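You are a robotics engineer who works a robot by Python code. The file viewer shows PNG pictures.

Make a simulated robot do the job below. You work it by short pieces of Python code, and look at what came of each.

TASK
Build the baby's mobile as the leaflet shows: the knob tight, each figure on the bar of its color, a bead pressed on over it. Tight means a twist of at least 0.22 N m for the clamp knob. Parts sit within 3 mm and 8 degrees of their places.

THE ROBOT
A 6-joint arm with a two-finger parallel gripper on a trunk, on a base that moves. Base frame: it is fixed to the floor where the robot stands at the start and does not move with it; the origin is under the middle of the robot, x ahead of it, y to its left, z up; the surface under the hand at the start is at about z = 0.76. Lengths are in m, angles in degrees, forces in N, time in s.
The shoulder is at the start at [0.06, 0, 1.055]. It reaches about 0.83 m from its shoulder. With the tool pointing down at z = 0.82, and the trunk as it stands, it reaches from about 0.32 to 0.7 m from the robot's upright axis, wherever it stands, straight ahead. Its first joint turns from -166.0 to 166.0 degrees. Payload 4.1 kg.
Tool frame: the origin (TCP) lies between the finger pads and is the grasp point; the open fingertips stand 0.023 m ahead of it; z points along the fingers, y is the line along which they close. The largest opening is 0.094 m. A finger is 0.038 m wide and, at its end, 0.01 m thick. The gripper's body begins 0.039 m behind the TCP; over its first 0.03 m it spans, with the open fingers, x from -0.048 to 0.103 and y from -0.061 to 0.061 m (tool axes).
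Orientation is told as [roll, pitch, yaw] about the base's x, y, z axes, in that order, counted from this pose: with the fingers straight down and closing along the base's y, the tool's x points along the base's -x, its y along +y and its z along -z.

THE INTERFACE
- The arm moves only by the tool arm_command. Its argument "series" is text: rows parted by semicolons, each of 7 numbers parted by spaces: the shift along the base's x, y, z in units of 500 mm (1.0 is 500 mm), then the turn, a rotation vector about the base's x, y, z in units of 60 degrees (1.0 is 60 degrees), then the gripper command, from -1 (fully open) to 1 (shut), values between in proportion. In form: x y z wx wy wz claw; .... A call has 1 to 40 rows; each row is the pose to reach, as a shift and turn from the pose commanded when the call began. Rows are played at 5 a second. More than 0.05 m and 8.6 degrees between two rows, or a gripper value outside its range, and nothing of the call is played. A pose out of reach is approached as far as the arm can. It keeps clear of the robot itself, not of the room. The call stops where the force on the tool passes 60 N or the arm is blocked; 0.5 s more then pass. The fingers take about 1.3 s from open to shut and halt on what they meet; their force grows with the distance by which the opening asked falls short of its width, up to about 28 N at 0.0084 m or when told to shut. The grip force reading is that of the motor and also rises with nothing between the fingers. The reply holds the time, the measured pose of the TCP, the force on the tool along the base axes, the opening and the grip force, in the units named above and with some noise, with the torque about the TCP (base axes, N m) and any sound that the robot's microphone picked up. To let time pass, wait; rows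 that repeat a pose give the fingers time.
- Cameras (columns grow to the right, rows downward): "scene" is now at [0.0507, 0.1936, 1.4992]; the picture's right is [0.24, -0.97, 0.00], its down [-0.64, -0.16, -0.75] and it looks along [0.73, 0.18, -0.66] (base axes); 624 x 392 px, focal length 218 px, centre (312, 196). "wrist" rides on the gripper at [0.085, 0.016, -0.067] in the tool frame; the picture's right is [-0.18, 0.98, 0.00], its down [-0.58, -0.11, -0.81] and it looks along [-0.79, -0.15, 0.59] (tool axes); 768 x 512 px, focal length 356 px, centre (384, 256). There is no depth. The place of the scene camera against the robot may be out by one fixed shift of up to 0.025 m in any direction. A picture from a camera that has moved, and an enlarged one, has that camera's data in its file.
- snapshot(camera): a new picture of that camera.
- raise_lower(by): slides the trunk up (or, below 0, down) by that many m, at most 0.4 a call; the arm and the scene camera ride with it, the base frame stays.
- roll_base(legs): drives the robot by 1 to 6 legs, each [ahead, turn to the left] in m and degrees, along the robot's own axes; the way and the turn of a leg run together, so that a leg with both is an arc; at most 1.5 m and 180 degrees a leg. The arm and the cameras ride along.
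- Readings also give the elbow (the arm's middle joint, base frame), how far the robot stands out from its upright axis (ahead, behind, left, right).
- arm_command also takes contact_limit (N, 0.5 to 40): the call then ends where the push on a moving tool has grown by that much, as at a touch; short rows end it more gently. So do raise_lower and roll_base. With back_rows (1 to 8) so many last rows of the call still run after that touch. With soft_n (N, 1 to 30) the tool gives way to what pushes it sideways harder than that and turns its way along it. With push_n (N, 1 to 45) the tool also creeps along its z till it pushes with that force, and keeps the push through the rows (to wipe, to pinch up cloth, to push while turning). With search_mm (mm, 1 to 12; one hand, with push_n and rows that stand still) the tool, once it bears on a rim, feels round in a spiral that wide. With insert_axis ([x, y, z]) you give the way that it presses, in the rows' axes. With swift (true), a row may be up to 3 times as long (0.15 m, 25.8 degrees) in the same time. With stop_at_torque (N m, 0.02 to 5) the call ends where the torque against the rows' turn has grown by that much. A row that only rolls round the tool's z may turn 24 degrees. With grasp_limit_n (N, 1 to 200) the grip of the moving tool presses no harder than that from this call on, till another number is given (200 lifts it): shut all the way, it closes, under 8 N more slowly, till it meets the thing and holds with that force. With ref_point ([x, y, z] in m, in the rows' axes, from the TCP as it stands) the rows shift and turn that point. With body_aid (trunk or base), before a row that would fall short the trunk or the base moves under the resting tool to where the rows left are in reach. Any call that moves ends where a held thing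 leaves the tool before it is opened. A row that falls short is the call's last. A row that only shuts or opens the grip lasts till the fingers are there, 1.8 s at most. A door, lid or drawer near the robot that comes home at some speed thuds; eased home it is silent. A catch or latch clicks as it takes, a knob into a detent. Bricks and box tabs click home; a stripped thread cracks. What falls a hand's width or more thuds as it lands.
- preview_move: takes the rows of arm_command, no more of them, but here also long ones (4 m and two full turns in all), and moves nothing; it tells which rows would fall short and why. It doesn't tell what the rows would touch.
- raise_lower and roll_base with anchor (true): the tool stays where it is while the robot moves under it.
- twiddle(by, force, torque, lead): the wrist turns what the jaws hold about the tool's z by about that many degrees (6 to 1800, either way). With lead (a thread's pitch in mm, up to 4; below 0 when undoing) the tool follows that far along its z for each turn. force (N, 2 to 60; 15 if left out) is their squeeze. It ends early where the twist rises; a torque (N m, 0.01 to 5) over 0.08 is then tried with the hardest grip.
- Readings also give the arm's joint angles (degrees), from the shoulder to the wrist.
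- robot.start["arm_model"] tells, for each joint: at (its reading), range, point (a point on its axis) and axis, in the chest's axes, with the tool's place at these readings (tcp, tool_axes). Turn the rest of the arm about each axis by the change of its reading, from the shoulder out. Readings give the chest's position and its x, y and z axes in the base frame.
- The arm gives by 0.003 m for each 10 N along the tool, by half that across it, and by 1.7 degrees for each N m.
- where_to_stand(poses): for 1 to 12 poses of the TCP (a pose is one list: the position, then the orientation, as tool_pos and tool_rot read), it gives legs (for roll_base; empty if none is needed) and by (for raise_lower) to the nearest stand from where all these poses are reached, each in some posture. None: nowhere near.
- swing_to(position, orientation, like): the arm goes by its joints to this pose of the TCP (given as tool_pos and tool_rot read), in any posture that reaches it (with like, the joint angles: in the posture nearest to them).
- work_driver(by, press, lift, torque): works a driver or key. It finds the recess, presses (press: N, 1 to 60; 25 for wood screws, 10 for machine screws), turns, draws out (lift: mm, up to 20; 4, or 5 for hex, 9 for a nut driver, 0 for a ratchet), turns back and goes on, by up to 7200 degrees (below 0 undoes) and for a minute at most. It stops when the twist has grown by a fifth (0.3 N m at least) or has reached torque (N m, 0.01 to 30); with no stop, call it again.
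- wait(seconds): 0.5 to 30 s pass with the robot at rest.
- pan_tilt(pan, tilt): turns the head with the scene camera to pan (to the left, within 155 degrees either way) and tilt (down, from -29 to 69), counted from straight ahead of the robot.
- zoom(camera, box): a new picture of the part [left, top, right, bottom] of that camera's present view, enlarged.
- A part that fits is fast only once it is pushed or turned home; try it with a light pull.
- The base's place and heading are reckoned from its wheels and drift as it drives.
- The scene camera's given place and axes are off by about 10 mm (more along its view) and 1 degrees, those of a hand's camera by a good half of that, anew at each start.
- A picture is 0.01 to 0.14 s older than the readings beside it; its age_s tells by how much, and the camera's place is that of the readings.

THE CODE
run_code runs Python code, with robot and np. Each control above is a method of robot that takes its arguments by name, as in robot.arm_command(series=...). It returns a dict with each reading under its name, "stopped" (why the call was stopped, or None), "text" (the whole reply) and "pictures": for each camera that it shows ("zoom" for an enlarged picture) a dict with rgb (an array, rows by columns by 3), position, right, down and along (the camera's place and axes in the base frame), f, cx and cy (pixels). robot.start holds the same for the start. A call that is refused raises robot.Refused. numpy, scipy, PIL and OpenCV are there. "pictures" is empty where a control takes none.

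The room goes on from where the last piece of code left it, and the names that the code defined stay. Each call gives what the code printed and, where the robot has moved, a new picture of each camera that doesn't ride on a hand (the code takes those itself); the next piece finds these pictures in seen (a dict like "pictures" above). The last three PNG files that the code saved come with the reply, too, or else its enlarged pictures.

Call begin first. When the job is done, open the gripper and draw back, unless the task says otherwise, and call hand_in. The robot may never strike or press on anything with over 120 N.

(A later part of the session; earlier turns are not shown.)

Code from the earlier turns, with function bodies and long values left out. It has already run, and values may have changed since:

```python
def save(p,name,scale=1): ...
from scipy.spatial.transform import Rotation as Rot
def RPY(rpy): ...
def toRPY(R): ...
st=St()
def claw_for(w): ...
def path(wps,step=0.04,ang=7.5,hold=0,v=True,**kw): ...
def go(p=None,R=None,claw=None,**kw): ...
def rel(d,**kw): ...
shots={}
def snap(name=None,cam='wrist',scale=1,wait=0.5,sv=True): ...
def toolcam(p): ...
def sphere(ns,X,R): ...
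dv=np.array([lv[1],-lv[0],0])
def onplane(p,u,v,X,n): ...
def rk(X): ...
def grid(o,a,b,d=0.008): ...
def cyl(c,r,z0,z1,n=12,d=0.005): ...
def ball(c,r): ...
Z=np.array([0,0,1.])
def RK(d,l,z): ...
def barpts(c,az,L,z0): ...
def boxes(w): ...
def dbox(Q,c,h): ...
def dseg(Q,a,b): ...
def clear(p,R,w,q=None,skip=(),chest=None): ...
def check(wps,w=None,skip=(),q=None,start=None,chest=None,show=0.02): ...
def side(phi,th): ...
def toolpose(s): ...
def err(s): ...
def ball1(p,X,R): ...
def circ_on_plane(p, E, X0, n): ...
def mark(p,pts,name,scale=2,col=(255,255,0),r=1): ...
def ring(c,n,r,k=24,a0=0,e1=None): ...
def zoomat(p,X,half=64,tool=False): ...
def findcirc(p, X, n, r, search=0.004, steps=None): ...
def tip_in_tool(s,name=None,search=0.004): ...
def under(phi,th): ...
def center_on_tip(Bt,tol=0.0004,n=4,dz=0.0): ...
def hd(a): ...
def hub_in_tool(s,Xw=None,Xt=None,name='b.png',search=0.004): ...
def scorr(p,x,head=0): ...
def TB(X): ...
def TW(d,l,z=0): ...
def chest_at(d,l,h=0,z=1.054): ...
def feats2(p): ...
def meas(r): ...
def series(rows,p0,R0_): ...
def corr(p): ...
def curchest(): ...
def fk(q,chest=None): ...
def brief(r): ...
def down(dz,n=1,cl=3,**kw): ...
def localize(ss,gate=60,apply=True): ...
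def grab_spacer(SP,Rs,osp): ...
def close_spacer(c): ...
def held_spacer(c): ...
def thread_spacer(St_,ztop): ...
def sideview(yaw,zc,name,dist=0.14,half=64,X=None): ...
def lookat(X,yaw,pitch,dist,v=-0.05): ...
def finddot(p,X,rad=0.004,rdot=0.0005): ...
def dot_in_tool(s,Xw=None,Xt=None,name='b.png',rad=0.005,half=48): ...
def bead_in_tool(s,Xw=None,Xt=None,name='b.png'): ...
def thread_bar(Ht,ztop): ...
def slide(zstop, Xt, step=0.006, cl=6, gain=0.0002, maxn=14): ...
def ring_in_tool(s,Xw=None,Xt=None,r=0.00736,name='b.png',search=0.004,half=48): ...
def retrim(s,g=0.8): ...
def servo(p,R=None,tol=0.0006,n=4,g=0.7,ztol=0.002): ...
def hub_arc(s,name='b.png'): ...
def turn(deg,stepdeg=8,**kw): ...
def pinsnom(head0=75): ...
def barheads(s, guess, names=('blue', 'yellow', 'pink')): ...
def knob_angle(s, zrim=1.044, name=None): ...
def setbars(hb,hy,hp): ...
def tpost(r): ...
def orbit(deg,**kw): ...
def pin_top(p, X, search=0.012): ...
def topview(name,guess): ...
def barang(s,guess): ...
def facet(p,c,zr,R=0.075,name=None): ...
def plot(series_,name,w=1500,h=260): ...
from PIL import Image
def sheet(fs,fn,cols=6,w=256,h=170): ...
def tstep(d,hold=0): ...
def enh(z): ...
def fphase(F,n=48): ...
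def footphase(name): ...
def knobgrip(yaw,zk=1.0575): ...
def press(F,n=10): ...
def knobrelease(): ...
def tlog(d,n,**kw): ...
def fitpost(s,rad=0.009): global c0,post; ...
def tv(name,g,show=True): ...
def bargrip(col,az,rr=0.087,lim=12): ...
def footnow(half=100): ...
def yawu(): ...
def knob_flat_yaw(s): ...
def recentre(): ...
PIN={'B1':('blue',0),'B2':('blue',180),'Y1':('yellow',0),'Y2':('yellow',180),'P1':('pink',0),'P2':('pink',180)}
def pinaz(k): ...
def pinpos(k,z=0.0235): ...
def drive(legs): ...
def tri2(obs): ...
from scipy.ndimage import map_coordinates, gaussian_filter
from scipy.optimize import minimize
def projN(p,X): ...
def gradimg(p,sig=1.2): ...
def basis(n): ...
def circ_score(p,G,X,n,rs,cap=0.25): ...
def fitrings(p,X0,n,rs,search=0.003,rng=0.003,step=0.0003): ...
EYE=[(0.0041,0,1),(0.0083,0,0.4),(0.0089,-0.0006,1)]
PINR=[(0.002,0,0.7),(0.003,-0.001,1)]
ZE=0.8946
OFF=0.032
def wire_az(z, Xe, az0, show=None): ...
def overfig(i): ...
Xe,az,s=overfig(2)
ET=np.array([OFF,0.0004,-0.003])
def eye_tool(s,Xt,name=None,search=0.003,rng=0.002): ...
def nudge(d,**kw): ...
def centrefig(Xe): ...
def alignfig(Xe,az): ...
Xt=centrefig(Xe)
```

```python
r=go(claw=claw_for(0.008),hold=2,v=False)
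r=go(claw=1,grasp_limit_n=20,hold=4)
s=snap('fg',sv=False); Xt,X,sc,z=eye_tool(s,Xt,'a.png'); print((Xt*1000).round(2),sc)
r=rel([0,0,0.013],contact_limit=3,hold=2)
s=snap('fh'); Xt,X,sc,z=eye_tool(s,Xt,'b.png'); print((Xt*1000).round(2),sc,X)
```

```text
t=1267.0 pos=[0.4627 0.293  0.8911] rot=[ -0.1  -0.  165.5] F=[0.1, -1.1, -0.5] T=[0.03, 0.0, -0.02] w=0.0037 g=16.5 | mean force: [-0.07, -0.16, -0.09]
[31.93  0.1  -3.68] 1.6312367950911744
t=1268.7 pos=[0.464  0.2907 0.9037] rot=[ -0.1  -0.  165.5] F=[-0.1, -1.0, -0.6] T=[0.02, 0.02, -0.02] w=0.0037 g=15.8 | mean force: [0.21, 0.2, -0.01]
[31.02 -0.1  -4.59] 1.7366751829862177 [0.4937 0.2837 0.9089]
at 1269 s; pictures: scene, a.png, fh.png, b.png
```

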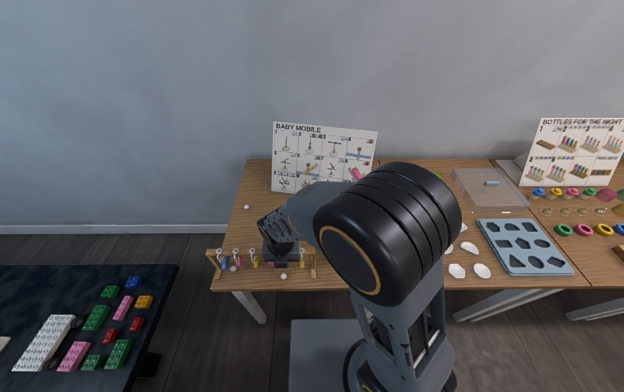

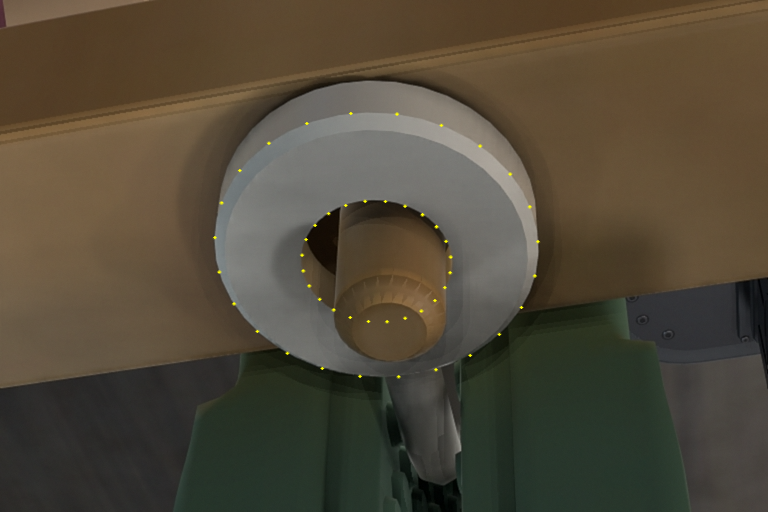

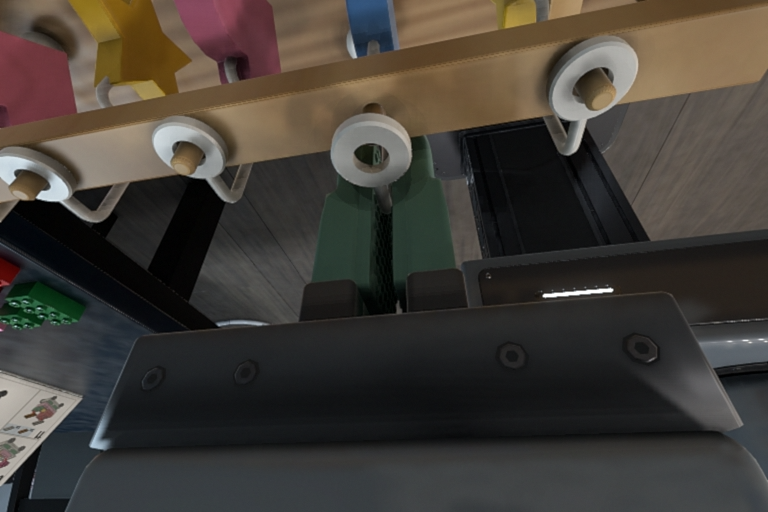

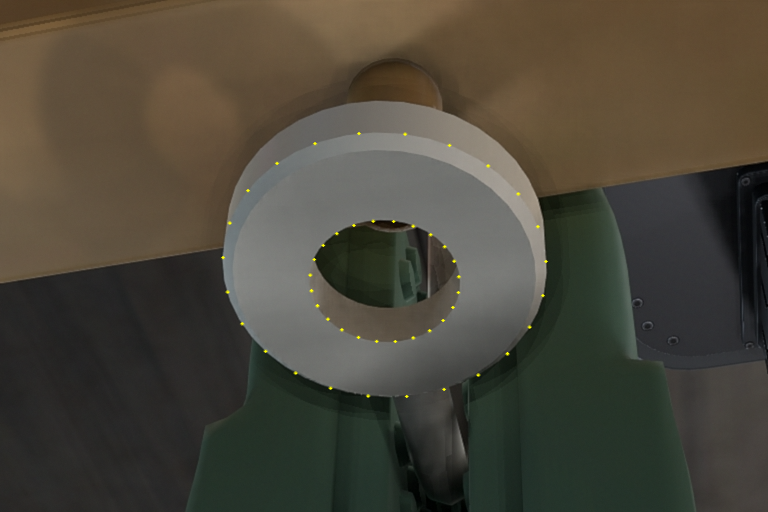

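```python
def fitnormal(z,X,n0=Z):
    G=gradimg(z,1.2); o=np.array(z['position']); w=(X-o)/np.linalg.norm(X-o); a1,a2,_=basis(w); e1,e2,n0=basis(n0)
    def unp(v): 
        n=n0+0.3*(v[3]*e1+v[4]*e2); return X+(v[0]*a1+v[1]*a2+20*v[2]*w)/1000, n/np.linalg.norm(n)
    f=lambda v:-circ_score(z,G,*unp(v),EYE,0.25)
    v=np.zeros(5)
    for k in range(2):
        m=minimize(f,v,method='Nelder-Mead',options=dict(initial_simplex=v+np.r_[np.zeros((1,5)),0.06*np.eye(5)],xatol=0.002,fatol=1e-5)); v=m.x
    return unp(v)+(-m.fun,)
def eyestate(Xt,name='b.png'):
    s=snap('fh',sv=False); Xt,X,sc,z=eye_tool(s,Xt,None); p,R=toolpose(s)
    X2,n,sc2=fitnormal(z,X); nt=R.T@n
    mark(z,list(ring(X2,n,0.0041))+list(ring(X2-0.0006*n,n,0.0089)),name,scale=1,r=1)
    Xt2=R.T@(X2-p); print('eye',(Xt2*1000).round(2),'tilt x,y deg',np.degrees(nt[:2]).round(1),round(sc2,2)); return Xt2,nt
eyestate(Xt)
r=rel(0.047*hd(165),contact_limit=3,hold=1)
r=rel([0,0,0.06],contact_limit=3,v=False); print(r['stopped'])
r=go(np.r_[st.p[:2],1.05],hold=2)
Xt,nt=eyestate(Xt)
r=robot.snapshot(camera='scene')
```

```text
eye [31.12 -0.08 -4.73] tilt x,y deg [-0.3  0.1] 1.75
t=1272.0 pos=[0.4164 0.3056 0.9027] rot=[ -0.1  -0.  165.5] F=[-0.5, 0.6, 0.5] T=[-0.02, -0.01, 0.0] w=0.0037 g=15.5
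None
t=1275.9 pos=[0.4192 0.3058 1.0492] rot=[ -0.1  -0.  165.5] F=[-0.4, 0.5, 0.1] T=[0.02, 0.0, 0.01] w=0.0037 g=16.3 | mean force: [0.11, -0.59, 0.75]
eye [31.41  0.36 -3.95] tilt x,y deg [-0.5  0.2] 1.78
at 1276 s; pictures: scene, b.png
```

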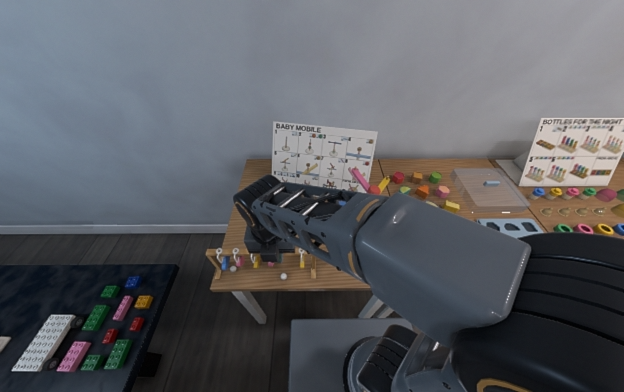

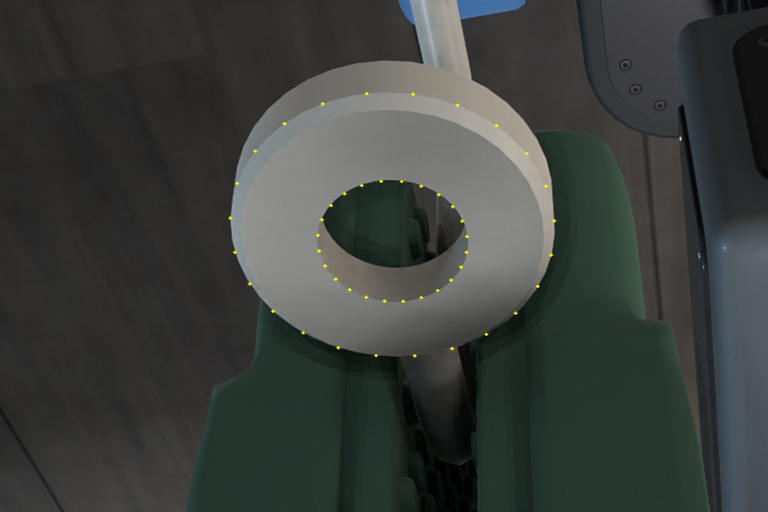

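```python
for k in range(3):
    s=snap('fh',sv=False); p,R=toolpose(s); z=zoomat(s,p+R@Xt,half=64)
    pz,Rz=toolpose(z)
    X,sc=fitrings(z,p+R@Xt,Z,EYE,search=0.0015,rng=0.001)
    print((np.array(z['position'])-s['position']).round(5), (R.T@(X-p)*1000).round(2), (Rz.T@(X-pz)*1000).round(2), projN(z,X).round(1), z['cx'],z['cy'], (R.T@(np.array(s['position'])-p)).round(5))
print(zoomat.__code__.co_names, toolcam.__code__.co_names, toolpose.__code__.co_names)
```

```text
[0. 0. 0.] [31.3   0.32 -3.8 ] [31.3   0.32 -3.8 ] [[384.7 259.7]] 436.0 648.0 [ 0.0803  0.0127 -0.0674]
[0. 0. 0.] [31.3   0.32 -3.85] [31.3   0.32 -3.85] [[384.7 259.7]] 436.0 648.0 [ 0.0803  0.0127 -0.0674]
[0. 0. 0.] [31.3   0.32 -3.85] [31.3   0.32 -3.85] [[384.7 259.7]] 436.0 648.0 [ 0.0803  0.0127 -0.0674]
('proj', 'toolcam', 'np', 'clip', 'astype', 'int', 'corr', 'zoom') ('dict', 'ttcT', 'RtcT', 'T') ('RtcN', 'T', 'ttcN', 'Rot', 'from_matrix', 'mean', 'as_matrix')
at 1278 s; pictures: scene, 1783_zoom.png, 1786_zoom.png, 1789_zoom.png
```

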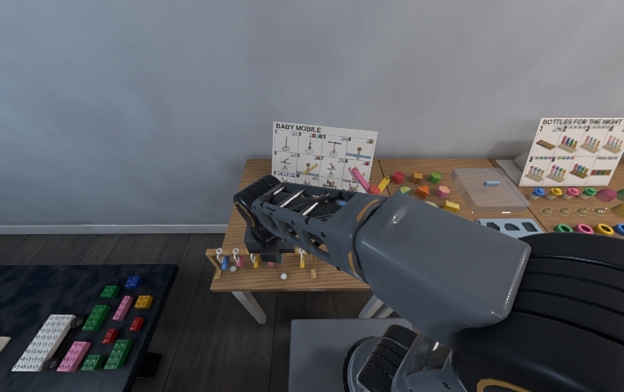

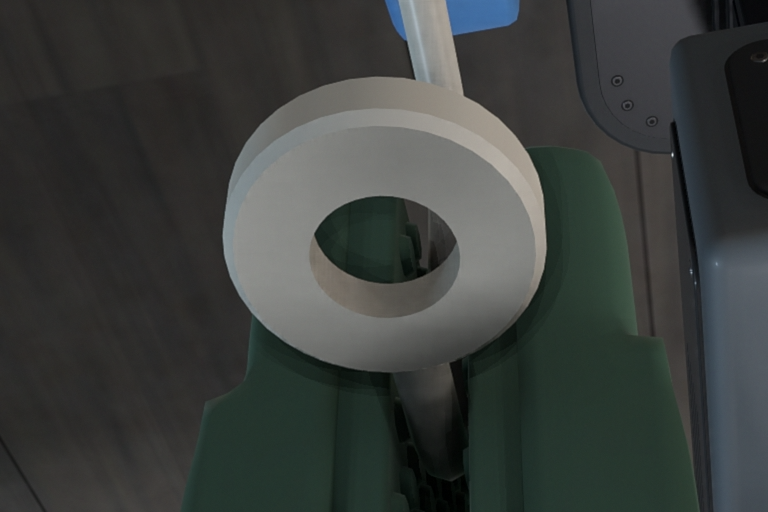

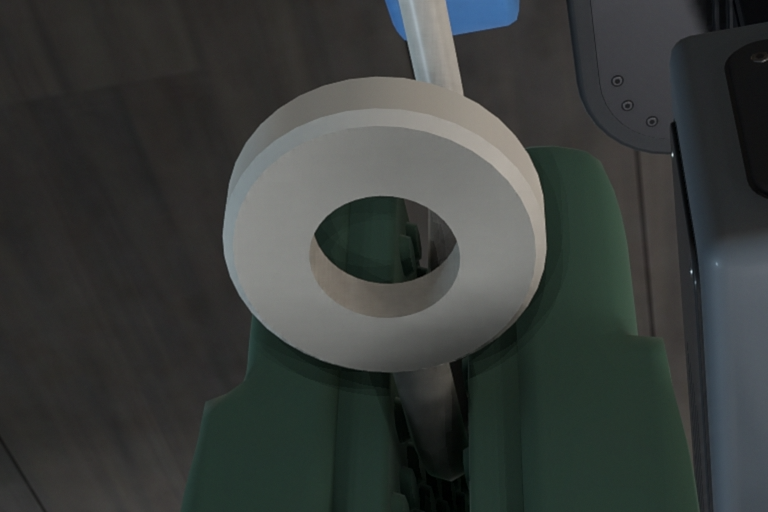

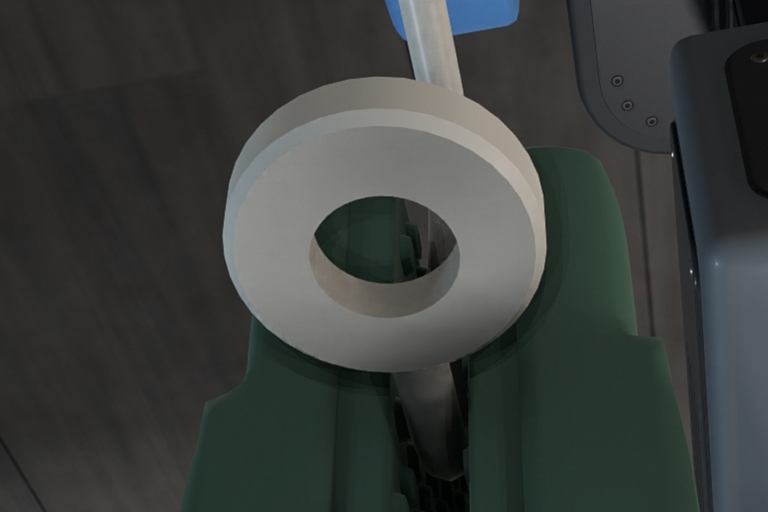

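```python
Xt=np.array([0.0313,0.00032,-0.00385])
def unwrap(y): return (y+195)%360-195
def transit(p1,yaw1,zt=1.17,claw=None):
    # up, across at height zt with the yaw interpolated inside -195..165, no descent
    y0=unwrap(toRPY(st.R)[2]); y1=unwrap(yaw1)
    if st.p[2]<zt-0.002: go(np.r_[st.p[:2],zt],v=False)
    n=max(1,int(np.ceil(abs(y1-y0)/80))); p0=st.p.copy(); pe=np.r_[p1[:2],zt]
    wps=[(p0+(pe-p0)*k/n,RPY([0,0,y0+(y1-y0)*k/n])) for k in range(1,n+1)]
    check(wps,w=0.02,show=0.03)
    for w_ in wps: r=go(w_[0],w_[1],claw,v=False); 
    if r['stopped']: print(r['stopped'])
    return r
def tcp_for(k,Xt,Xpin,stand,up):
    az=pinaz(k); R=RPY([0,0,az]); return Xpin+stand*hd(az)+np.array([0,0,up])-R@Xt, R
def pin_fit(s,X0,name=None,search=0.003):
    z=zoomat(s,X0-[0,0,0.003],half=64); X,sc=fitrings(z,X0,Z,PINR,search=search,rng=0)
    X=onplane(z,*projN(z,X)[0],X0,Z)
    if name: mark(z,list(ring(X,Z,0.002))+list(ring(X-[0,0,0.001],Z,0.003))+list(ring(X-[0,0,0.012],Z,0.003)),name,scale=1,r=1)
    return X,sc,z
def topin(k,Xt,stand0=0.048):
    Xpin=pinpos(k); p,R=tcp_for(k,Xt,Xpin,stand0,0.0085)
    transit(p,pinaz(k))
    check([(p,R),(tcp_for(k,Xt,Xpin,0,-0.009)[0],R)],w=0.004)
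    r=go(p+[0,0,0.02],R,v=False); r=go(p,R,hold=1,v=False); s=snap('fp',sv=False); print(err(s))
    retrim(s) if np.abs(err(s)[:3]).max()>2 else None
    return Xpin
k='B1'; Xpin=topin(k,Xt)
save(shots['fp'],'a.png')
r=robot.zoom(camera='scene',box=[250,140,400,260]); Image.fromarray(r['pictures']['zoom']['rgb']).save('b.png')
```

```text
[0.465 0.274 1.17 ] q [ -37.   -5.  105.    0.   80. -172.] err 0.1299 jump 5 {}
[0.511 0.244 1.17 ] q [ -30.    1.   98.    0.   81. -172.] err 0.3844 jump 0 {}
[0.556 0.213 1.17 ] q [-24.   8.  90.   0.  82.   6.] err 0.6202 jump 178 {}
[0.601 0.183 1.17 ] q [-19.  16.  80.   0.  84. -65.] err 0.0000 jump 4 {}
[0.601 0.183 0.988] q [-19.  24. 100.   0.  56. -65.] err 0.0000 jump 3 {}
[0.585 0.138 0.97 ] q [-14.  23. 106.   0.  51. -70.] err 0.0000 jump 1 {'blueM': (4, 'fin+'), 'knobM': (11, 'cam'), 'pinkM': (12, 'cam')}
[ 3.58  0.58  1.25 -0.5   0.09 -0.15]
at 1288 s; pictures: scene, a.png, b.png
```

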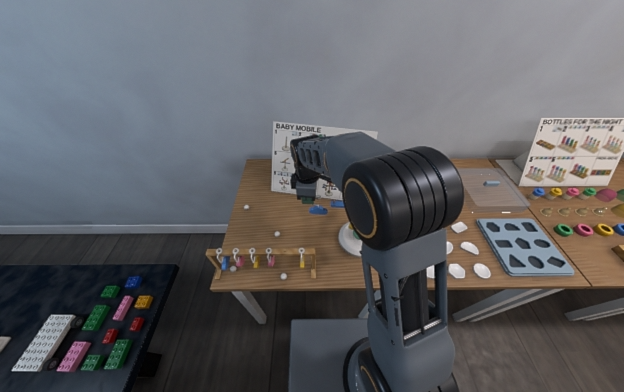

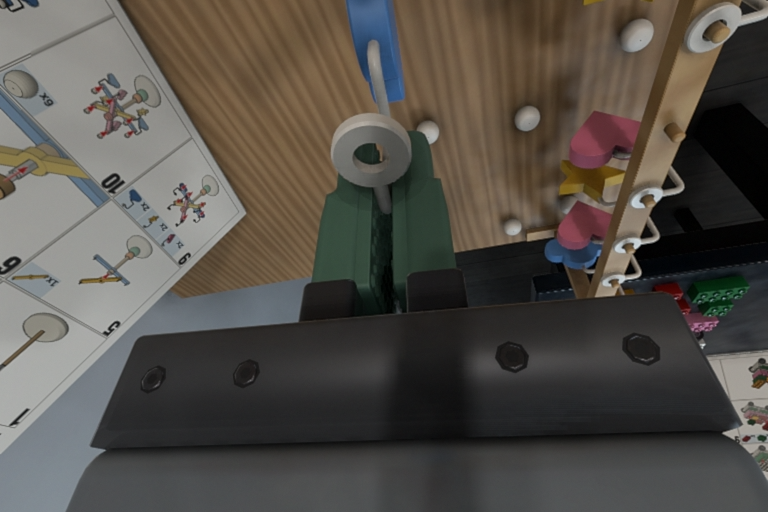

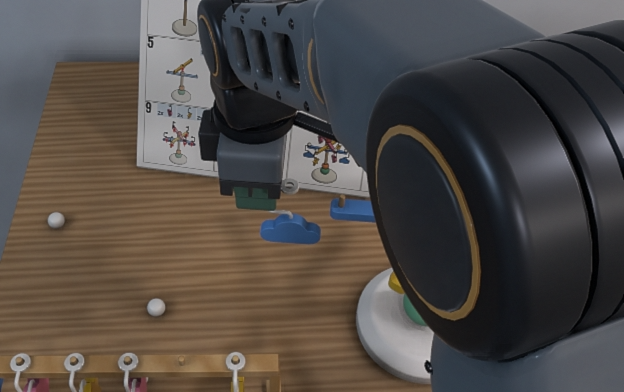

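```python
def unwrap(y): return (y+185)%360-185
print(st.last['joint angles'], brief(st.last))
rv=check([(st.p,st.R)],w=0.004); print('check returns',rv)
Xt,nt=eyestate(Xt,'c.png')
def stepin(k,Xt,Xpin,stand=0.015,up=0.0085):
    p,R=tcp_for(k,Xt,Xpin,stand,up); s=shots['fp']; pa,Ra=toolpose(s)
    r=go(st.p+(p-pa),R,hold=2,v=False,contact_limit=3)
    if r['stopped']: print('STOP',r['stopped'])
    s=snap('fp',sv=False); X,sc,z=pin_fit(s,Xpin,'b.png'); pa,Ra=toolpose(s)
    print('pin',X.round(4),'moved',((X-Xpin)*1000).round(1),round(sc,2),'pin-eye in tool',((Ra.T@(X-pa)-Xt)*1000).round(2))
    return X
shots['fp']=snap('fp',sv=False)
Xp1=stepin(k,Xt,Xpin); save(shots['fp'],'a.png')
```

```text
[-19.4, 24.5, 0.0, 99.2, -0.5, 56.5, -64.1] t=1287.9 pos=[0.6052 0.1836 0.9894] rot=[-0.1  0.4 69.4] F=[0.2, -0.4, -0.1] T=[-0.02, 0.02, -0.02] w=0.0037 g=16.1 | mean force: [0.04, 0.07, -0.63]
[0.604 0.183 0.989] q [-19.  25.  99.  -1.  56. -64.] err 0.0000 jump 0 {}
check returns [-19.4739  24.5823  99.3732  -0.5803  56.1794 -63.8913]
eye [32.01  0.47 -3.68] tilt x,y deg [-0.5  0.1] 1.58
pin [0.5742 0.1088 0.983 ] moved [0.7 0.4 0. ] 0.85 pin-eye in tool [14.36 -0.23  9.05]
at 1291 s; pictures: scene, c.png, b.png, a.png
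```

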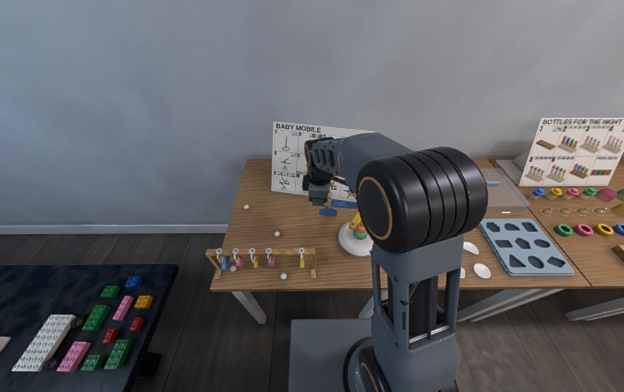

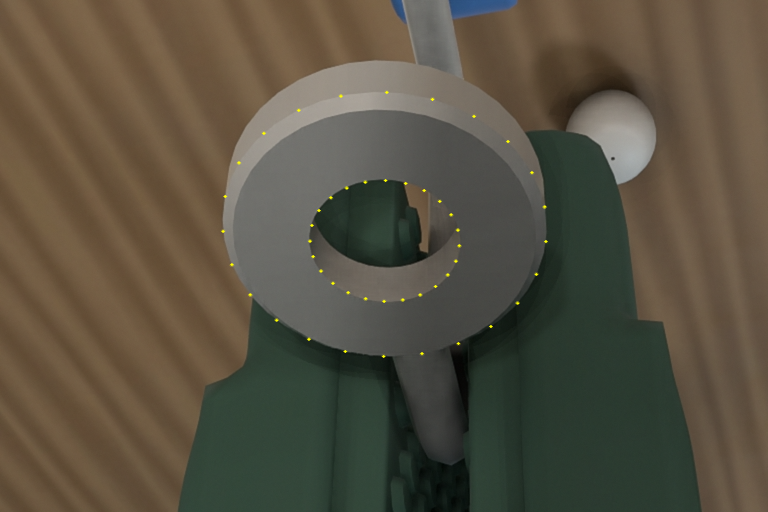

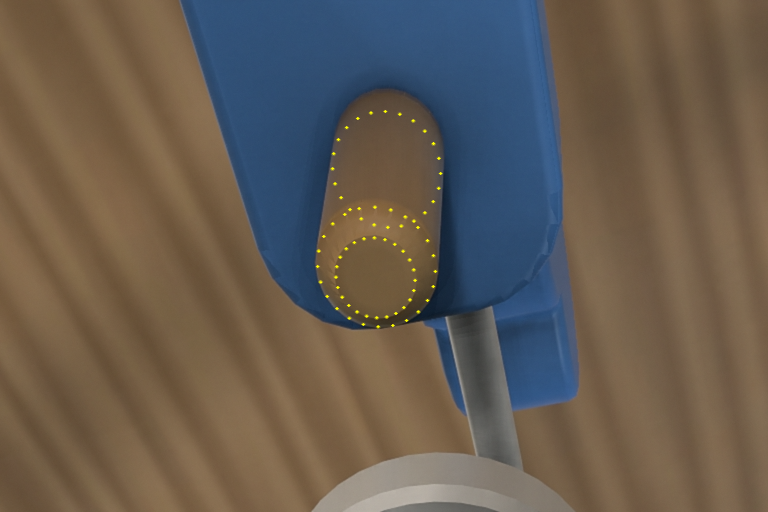

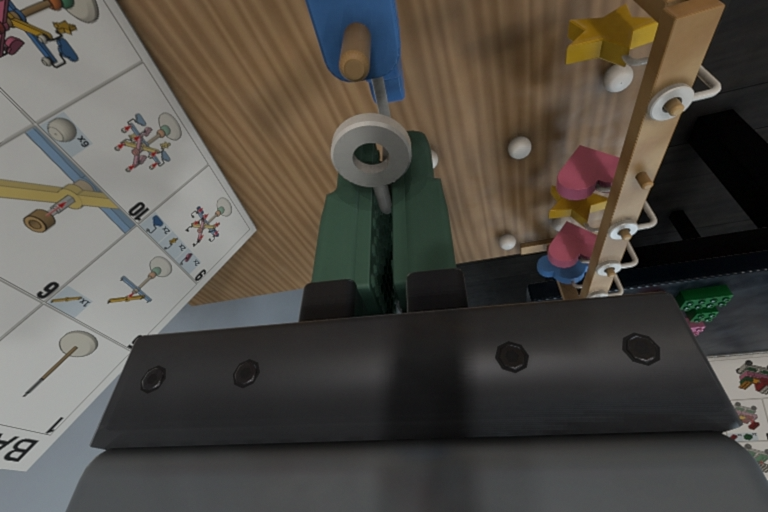

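```python
def tp2(s):
    Rc=np.c_[s['right'],s['down'],s['along']]; tc=toolcam(s); Rt=np.c_[tc['right'],tc['down'],tc['along']]
    R=Rc@Rt.T; return np.array(s['position'])-R@np.array(tc['position']),R
s=shots['fp']; print(tp2(s)[0],toolpose(s)[0],s['tp'], Rot.from_matrix(tp2(s)[1]@toolpose(s)[1].T).as_rotvec(degrees=True))
def curve_score(p,G,P_,cap):
    uv=projN(p,P_); t=np.gradient(uv,axis=0); t/=np.linalg.norm(t,axis=1)[:,None]; co=[uv[:,1]-0.5,uv[:,0]-0.5]
    g=np.sqrt(sum((map_coordinates(G[0][c],co,order=1)*t[:,1]-map_coordinates(G[1][c],co,order=1)*t[:,0])**2 for c in range(3)))
    return np.mean(g/(g+cap))
def pin_curves(p,B,L,rp=0.003,top=True,hs=None):
    o=np.array(p['position']); a0=np.arctan2(o[1]-B[1],o[0]-B[0]); dist=np.hypot(*(o-B)[:2]); half=np.arccos(min(1,rp/dist))
    arc=lambda r_,z_,A: B+np.c_[r_*np.cos(A),r_*np.sin(A),np.full(len(A),z_)]
    C=[(arc(rp,0,a0+np.linspace(-half,half,40)),1)]
    hs=hs or (L-0.001)
    for sg in (-1,1): C.append((B+rp*np.array([np.cos(a0+sg*half),np.sin(a0+sg*half),0])+np.outer(np.linspace(0,hs,20),Z),0.6))
    if top:
        C.append((arc(0.002,L,np.linspace(0,2*np.pi,50)),0.6)); C.append((arc(rp,L-0.001,np.linspace(0,2*np.pi,60)),1))
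    return C
def fitpin(z,B0,L=0.014,freeL=False,freeR=False,top=True,hs=None,search=0.003,name=None):
    G2=gradimg(z,3.0); G1=gradimg(z,1.2)
    sc=lambda G,B,L,cap: sum(w*curve_score(z,G,P_,cap) for P_,w in pin_curves(z,B,L,top=top,hs=hs))
    best=(-1,None)
    for x in np.arange(-search,search+1e-9,0.0003):
        for y in np.arange(-search,search+1e-9,0.0003):
            B=B0+[x,y,0]; v=sc(G2,B,L,0.1)
            if v>best[0]: best=(v,B)
    B1=best[1]; w=B1-np.array(z['position']); w/=np.linalg.norm(w)
    unp=lambda v:(B1+np.array([v[0],v[1],0])/1000+(v[3]*0.02*w if freeR else 0), L+(v[2]*0.004 if freeL else 0))
    v=np.zeros(4)
    for G,cap in ((G2,0.1),(G1,0.25),(G1,0.25)):
        m=minimize(lambda v:-sc(G,*unp(v),cap)+1e-4*np.sum(v**2),v,method='Nelder-Mead',options=dict(initial_simplex=v+np.r_[np.zeros((1,4)),0.1*np.eye(4)],xatol=0.002,fatol=1e-5)); v=m.x
    B,L2=unp(v)
    if name: mark(z,[q for P_,w_ in pin_curves(z,B,L2,top=top,hs=hs) for q in P_[::2]],name,scale=1,r=1)
    return B,L2,-m.fun
s=snap('fp',sv=False); z=zoomat(s,Xp1-[0,0,0.005],half=64)
B0=np.r_[Xp1[:2],0.971]
print(fitpin(z,B0,0.014,freeL=True,name='a.png'))
print(fitpin(z,B0,0.014,freeL=True,freeR=True,name='b.png'))
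```

```text
[0.5905 0.1525 0.9887] [0.5906 0.1522 0.9885] [0.5907 0.1518 0.9883] [ 0.0296 -0.0194 -0.0278]
(array([0.5734, 0.108 , 0.971 ]), np.float64(0.014178811696451929), np.float64(2.656371441987118))
(array([0.5731, 0.1075, 0.9725]), np.float64(0.013685576717157028), np.float64(2.6987986418485725))
at 1292 s; pictures: scene, a.png, b.png
```

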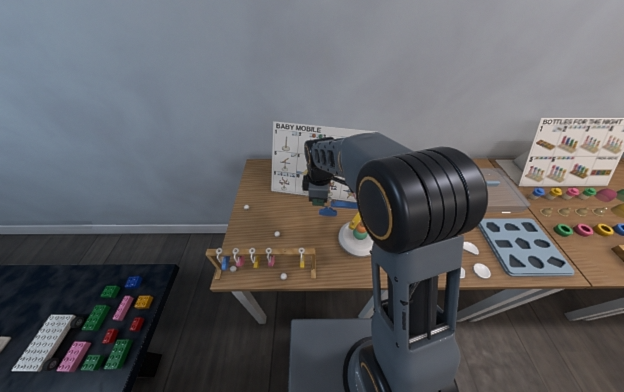

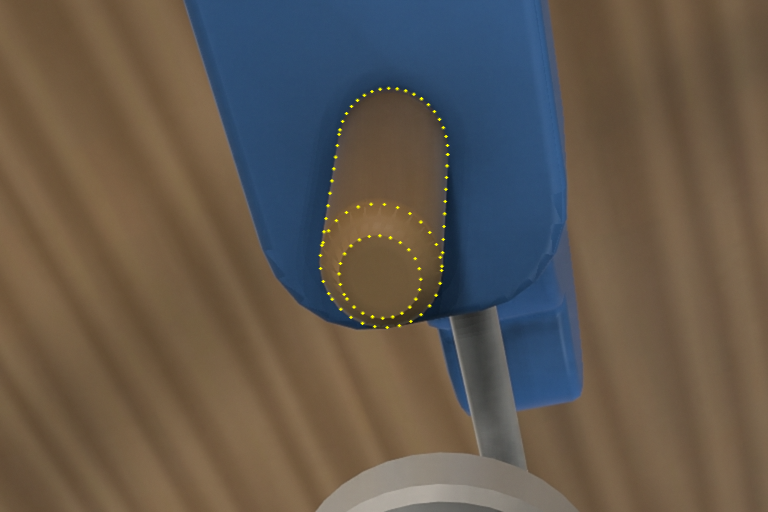

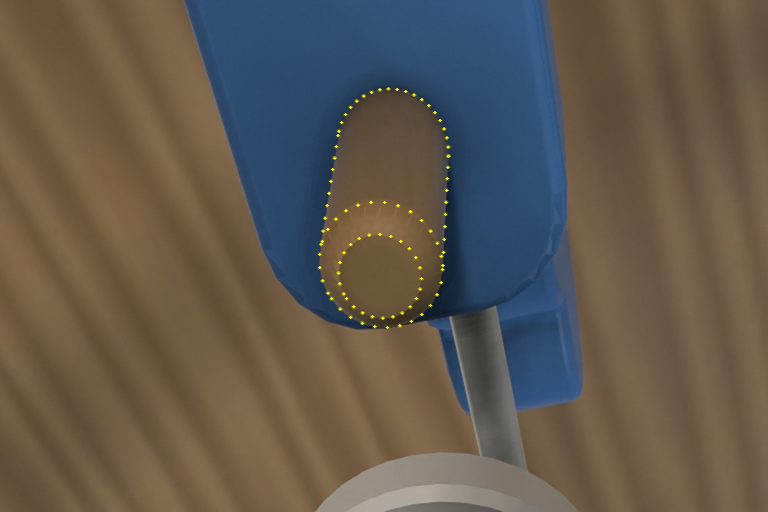

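```python
toolpose_old=toolpose; toolpose=tp2
BT={'blue':0.9718,'yellow':0.9998,'pink':1.0276}; LP=0.0139
def pinbase(k): return np.r_[pinpos(k)[:2],BT[PIN[k][0]]]
def sight(k,B0,Xt,top=True,hs=None,search=0.003,name='a.png',freeR=False):
    s=snap('fp',sv=False); pa,Ra=tp2(s)
    z=zoomat(s,(B0+pa+Ra@Xt)/2 if not top else B0+[0,0,0.008],half=64)
    B,L,sc=fitpin(z,B0,LP,top=top,hs=hs,search=search,name=None,freeR=freeR)
    pts=[q for P_,w_ in pin_curves(z,B,L,top=top,hs=hs) for q in P_[::2]]
    Xe=pa+Ra@Xt
    if not top:
        Xe,sce=fitrings(z,Xe,Z,EYE,search=0.0009,rng=0); pts+=list(ring(Xe,Z,0.0041))
    mark(z,pts,name,scale=1,r=1)
    d=B-Xe; print('pin',B.round(4),round(sc,2),'pin-eye (rad,tan,z) mm',(np.array([d@hd(pinaz(k)),d@hd(pinaz(k)+90),d[2]])*1000).round(2),'Xt',(Ra.T@(Xe-pa)*1000).round(2))
    return B,d
Xt,nt=eyestate(Xt,'c.png')
B,d=sight(k,np.r_[0.5733,0.1078,BT['blue']],Xt,search=0.0015)
r=nudge([d[0],d[1],0],contact_limit=3); print(r['stopped'])
B,d=sight(k,B,Xt,top=False,hs=0.005,search=0.0021,name='b.png')
```

```text
eye [31.65  0.53 -4.07] tilt x,y deg [-0.4  0.1] 1.62
pin [0.5733 0.1078 0.9718] 2.68 pin-eye (rad,tan,z) mm [-16.26  -0.01 -20.85] Xt [31.65  0.53 -4.07]
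None
pin [0.574  0.1083 0.9718] 1.74 pin-eye (rad,tan,z) mm [ -1.18  -0.08 -20.21] Xt [31.65  0.54 -4.07]
at 1295 s; pictures: scene, c.png, a.png, b.png
```

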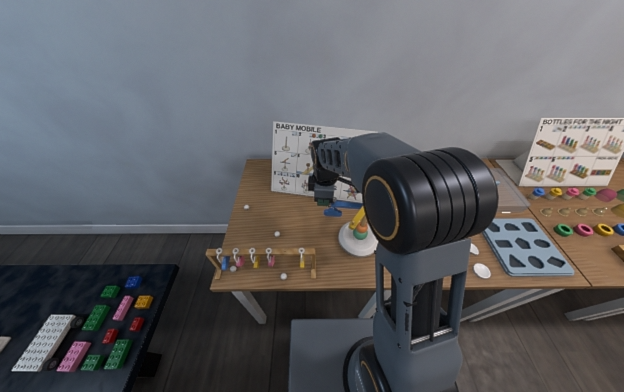

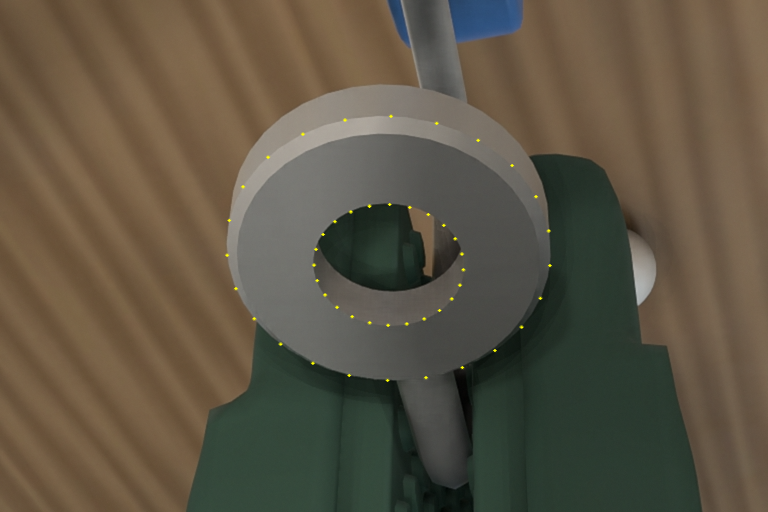

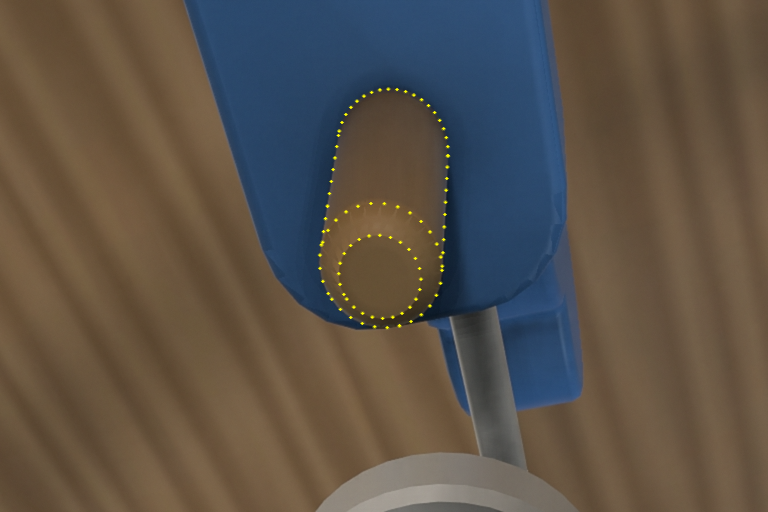

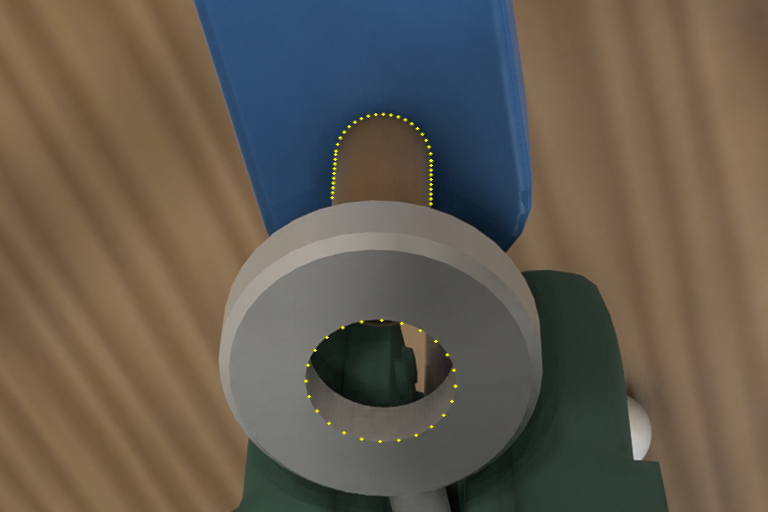

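```python
r=nudge([0.8*d[0],0.8*d[1],-0.002],contact_limit=2); print(r['stopped'])
B,d=sight(k,B,Xt,top=False,hs=0.004,search=0.0015,name='a.png')
if np.hypot(d[0],d[1])<0.0012:
    r=nudge([0.5*d[0],0.5*d[1],-0.005],contact_limit=2); print(brief(r))
    s=snap('fp',sv=False); pa,Ra=tp2(s); z=zoomat(s,pa+Ra@Xt,half=64); save(z,'b.png')
```

```text
None
pin [0.5726 0.1079 0.9718] 0.94 pin-eye (rad,tan,z) mm [  0.95  -1.06 -18.94] Xt [31.64  0.55 -4.07]
at 1296 s; pictures: scene, a.png
```

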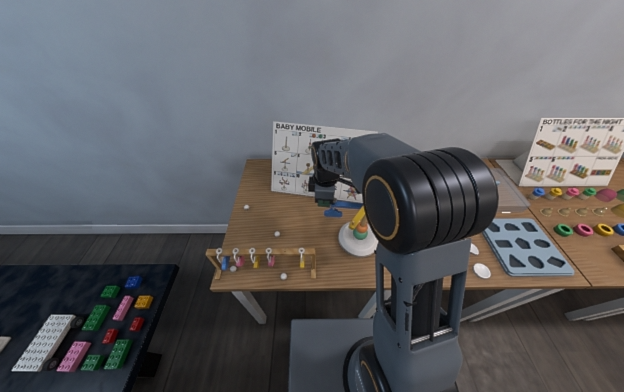

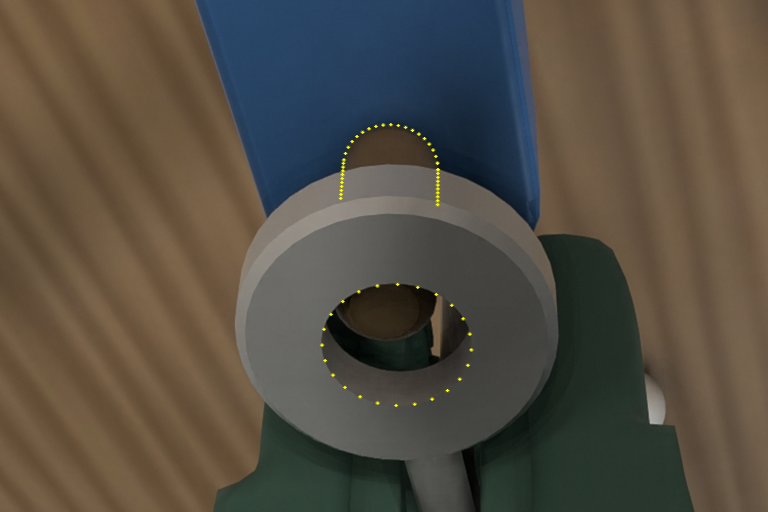

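```python
r=nudge([0.5*d[0],0.5*d[1],-0.0015],contact_limit=2); print(brief(r))
r=nudge([0,0,-0.005],contact_limit=2); print(brief(r))
def look_eye(name='b.png'):
    s=snap('fp',sv=False); pa,Ra=tp2(s); z=zoomat(s,pa+Ra@Xt,half=64); Xe,sce=fitrings(z,pa+Ra@Xt,Z,EYE,search=0.0015,rng=0.001)
    mark(z,list(ring(Xe,Z,0.0041)),name,scale=1,r=1); print('eye world',Xe.round(4),'tool',(Ra.T@(Xe-pa)*1000).round(2),st.last['mean force']); return Xe,z
Xe,z=look_eye()
```

```text
t=1296.8 pos=[0.5846 0.1363 0.9855] rot=[ 0.1 -0.1 69.6] F=[-0.7, 0.4, -0.4] T=[0.0, -0.03, -0.01] w=0.0037 g=16.3 | mean force: [0.25, -0.04, -0.33]
t=1297.8 pos=[0.583  0.1368 0.9818] rot=[ 0.1 -0.1 69.6] F=[0.0, -0.5, -0.9] T=[-0.03, 0.0, 0.05] w=0.0037 g=16.2 | stopped in row 2: the force on the tool changed by as much as was asked; the commanded pose now lies on the row's line, as far along as the tool got
eye world [0.5717 0.1072 0.9863] tool [31.5   0.41 -3.87] [0.4, -0.13, -0.16]
at 1298 s; pictures: scene, b.png
```

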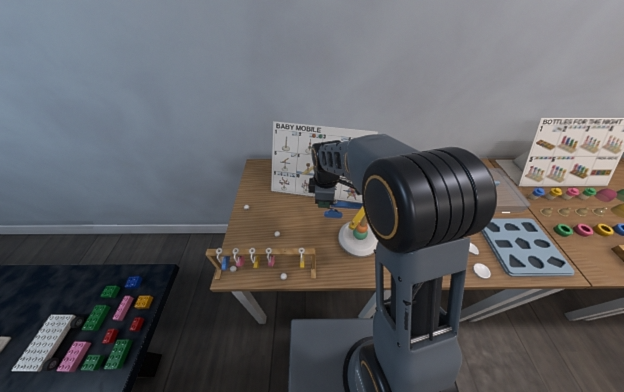

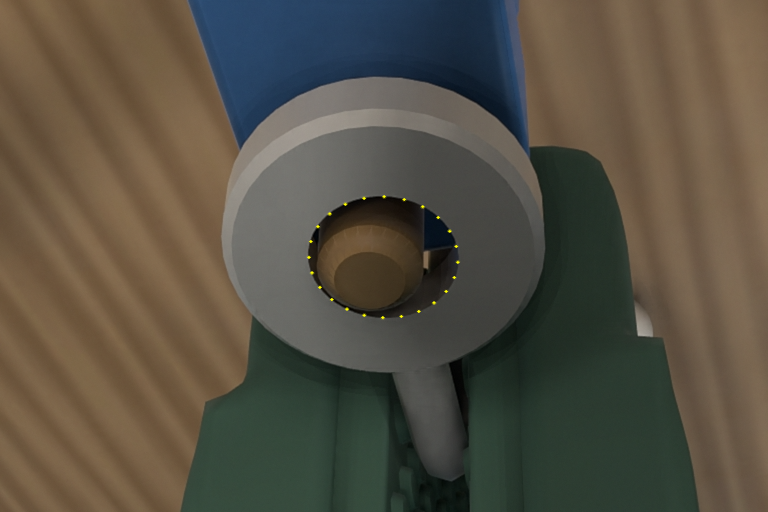

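```python
t=hd(pinaz(k)+90)
r=nudge(-0.0007*t+np.array([0,0,-0.006]),contact_limit=3); print(brief(r))
Xe,z=look_eye('a.png')
r=nudge([0,0,-(Xe[2]-0.9755)],contact_limit=3); print(brief(r))
Xe,z=look_eye('b.png')
```

```text
t=1299.1 pos=[0.5827 0.1381 0.9759] rot=[ 0.  -0.1 69.6] F=[-0.3, -0.2, -0.6] T=[-0.01, 0.02, 0.0] w=0.0037 g=16.2 | mean force: [0.59, 0.08, -0.38]
eye world [0.5714 0.1071 0.9803] tool [31.59  0.44 -4.03] [0.41, 0.2, -0.11]
t=1300.7 pos=[0.5837 0.1369 0.9726] rot=[ 0.  -0.1 69.6] F=[0.3, 0.0, 0.8] T=[-0.04, 0.01, 0.02] w=0.0037 g=16.5 | mean force: [-0.37, 0.54, 1.12] / stopped in row 3: the force on the tool changed by as much as was asked; the commanded pose now lies on the row's line, as far along as the tool got
eye world [0.5739 0.1057 0.9767] tool [31.58  0.47 -4.  ] [0.07, -0.51, 0.61]
at 1301 s; pictures: scene, a.png, b.png
```

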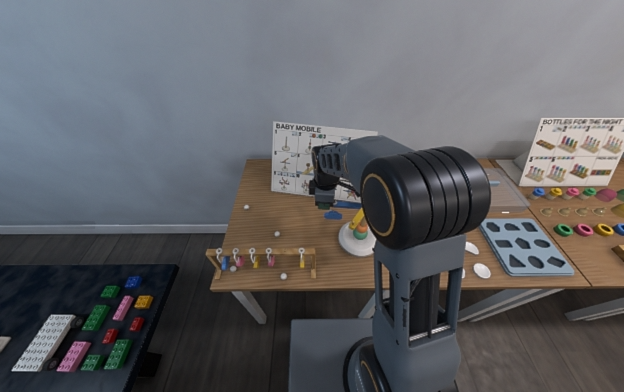

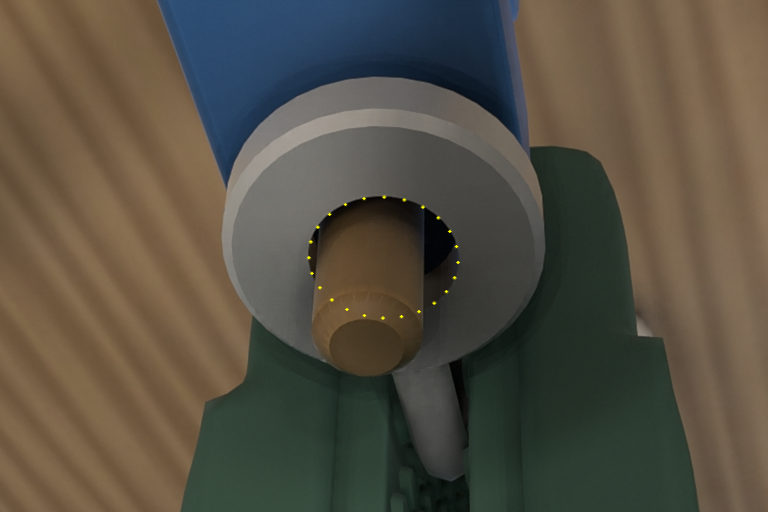

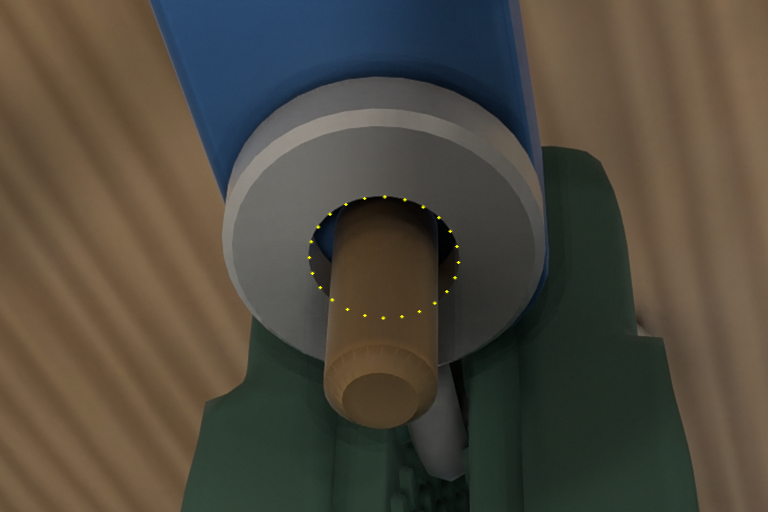

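```python
def releasefig(k):
    az=pinaz(k)
    r=go(claw=claw_for(0.008),hold=2,v=False); r=go(claw=claw_for(0.018),hold=2,v=False)
    s=snap('fp',sv=False); pa,Ra=tp2(s); z=zoomat(s,pa+Ra@Xt,half=64); Xe,sce=fitrings(z,pa+Ra@Xt,Z,EYE,search=0.002,rng=0.001)
    X2,n,sc2=fitnormal(z,Xe); wa=wire_az(z,X2,az)
    mark(z,list(ring(X2,n,0.0041))+list(ring(X2-0.0006*n,n,0.0089))+[X2+t*hd(wa)+[0,0,-0.0015] for t in (0.012,0.015,0.018)],'a.png',scale=1,r=1)
    print('released: eye',X2.round(4),'tilt',np.degrees(n[:2]).round(1),'wire az',wa,'bar az',round(az,1))
    r=rel(0.006*hd(az)+[0,0,0.035],v=False)
    r=rel([0,0,0.03],hold=1,v=False)
    s=snap('fq',sv=False); save(s,'b.png')
    return X2
Xe=releasefig(k)
r=robot.zoom(camera='scene',box=[280,150,400,250]); Image.fromarray(r['pictures']['zoom']['rgb']).save('c.png')
```

```text
released: eye [0.574  0.1058 0.9768] tilt [-0.1 -0.2] wire az 63.099999999999994 bar az 69.6
at 1306 s; pictures: scene, a.png, b.png, c.png
```

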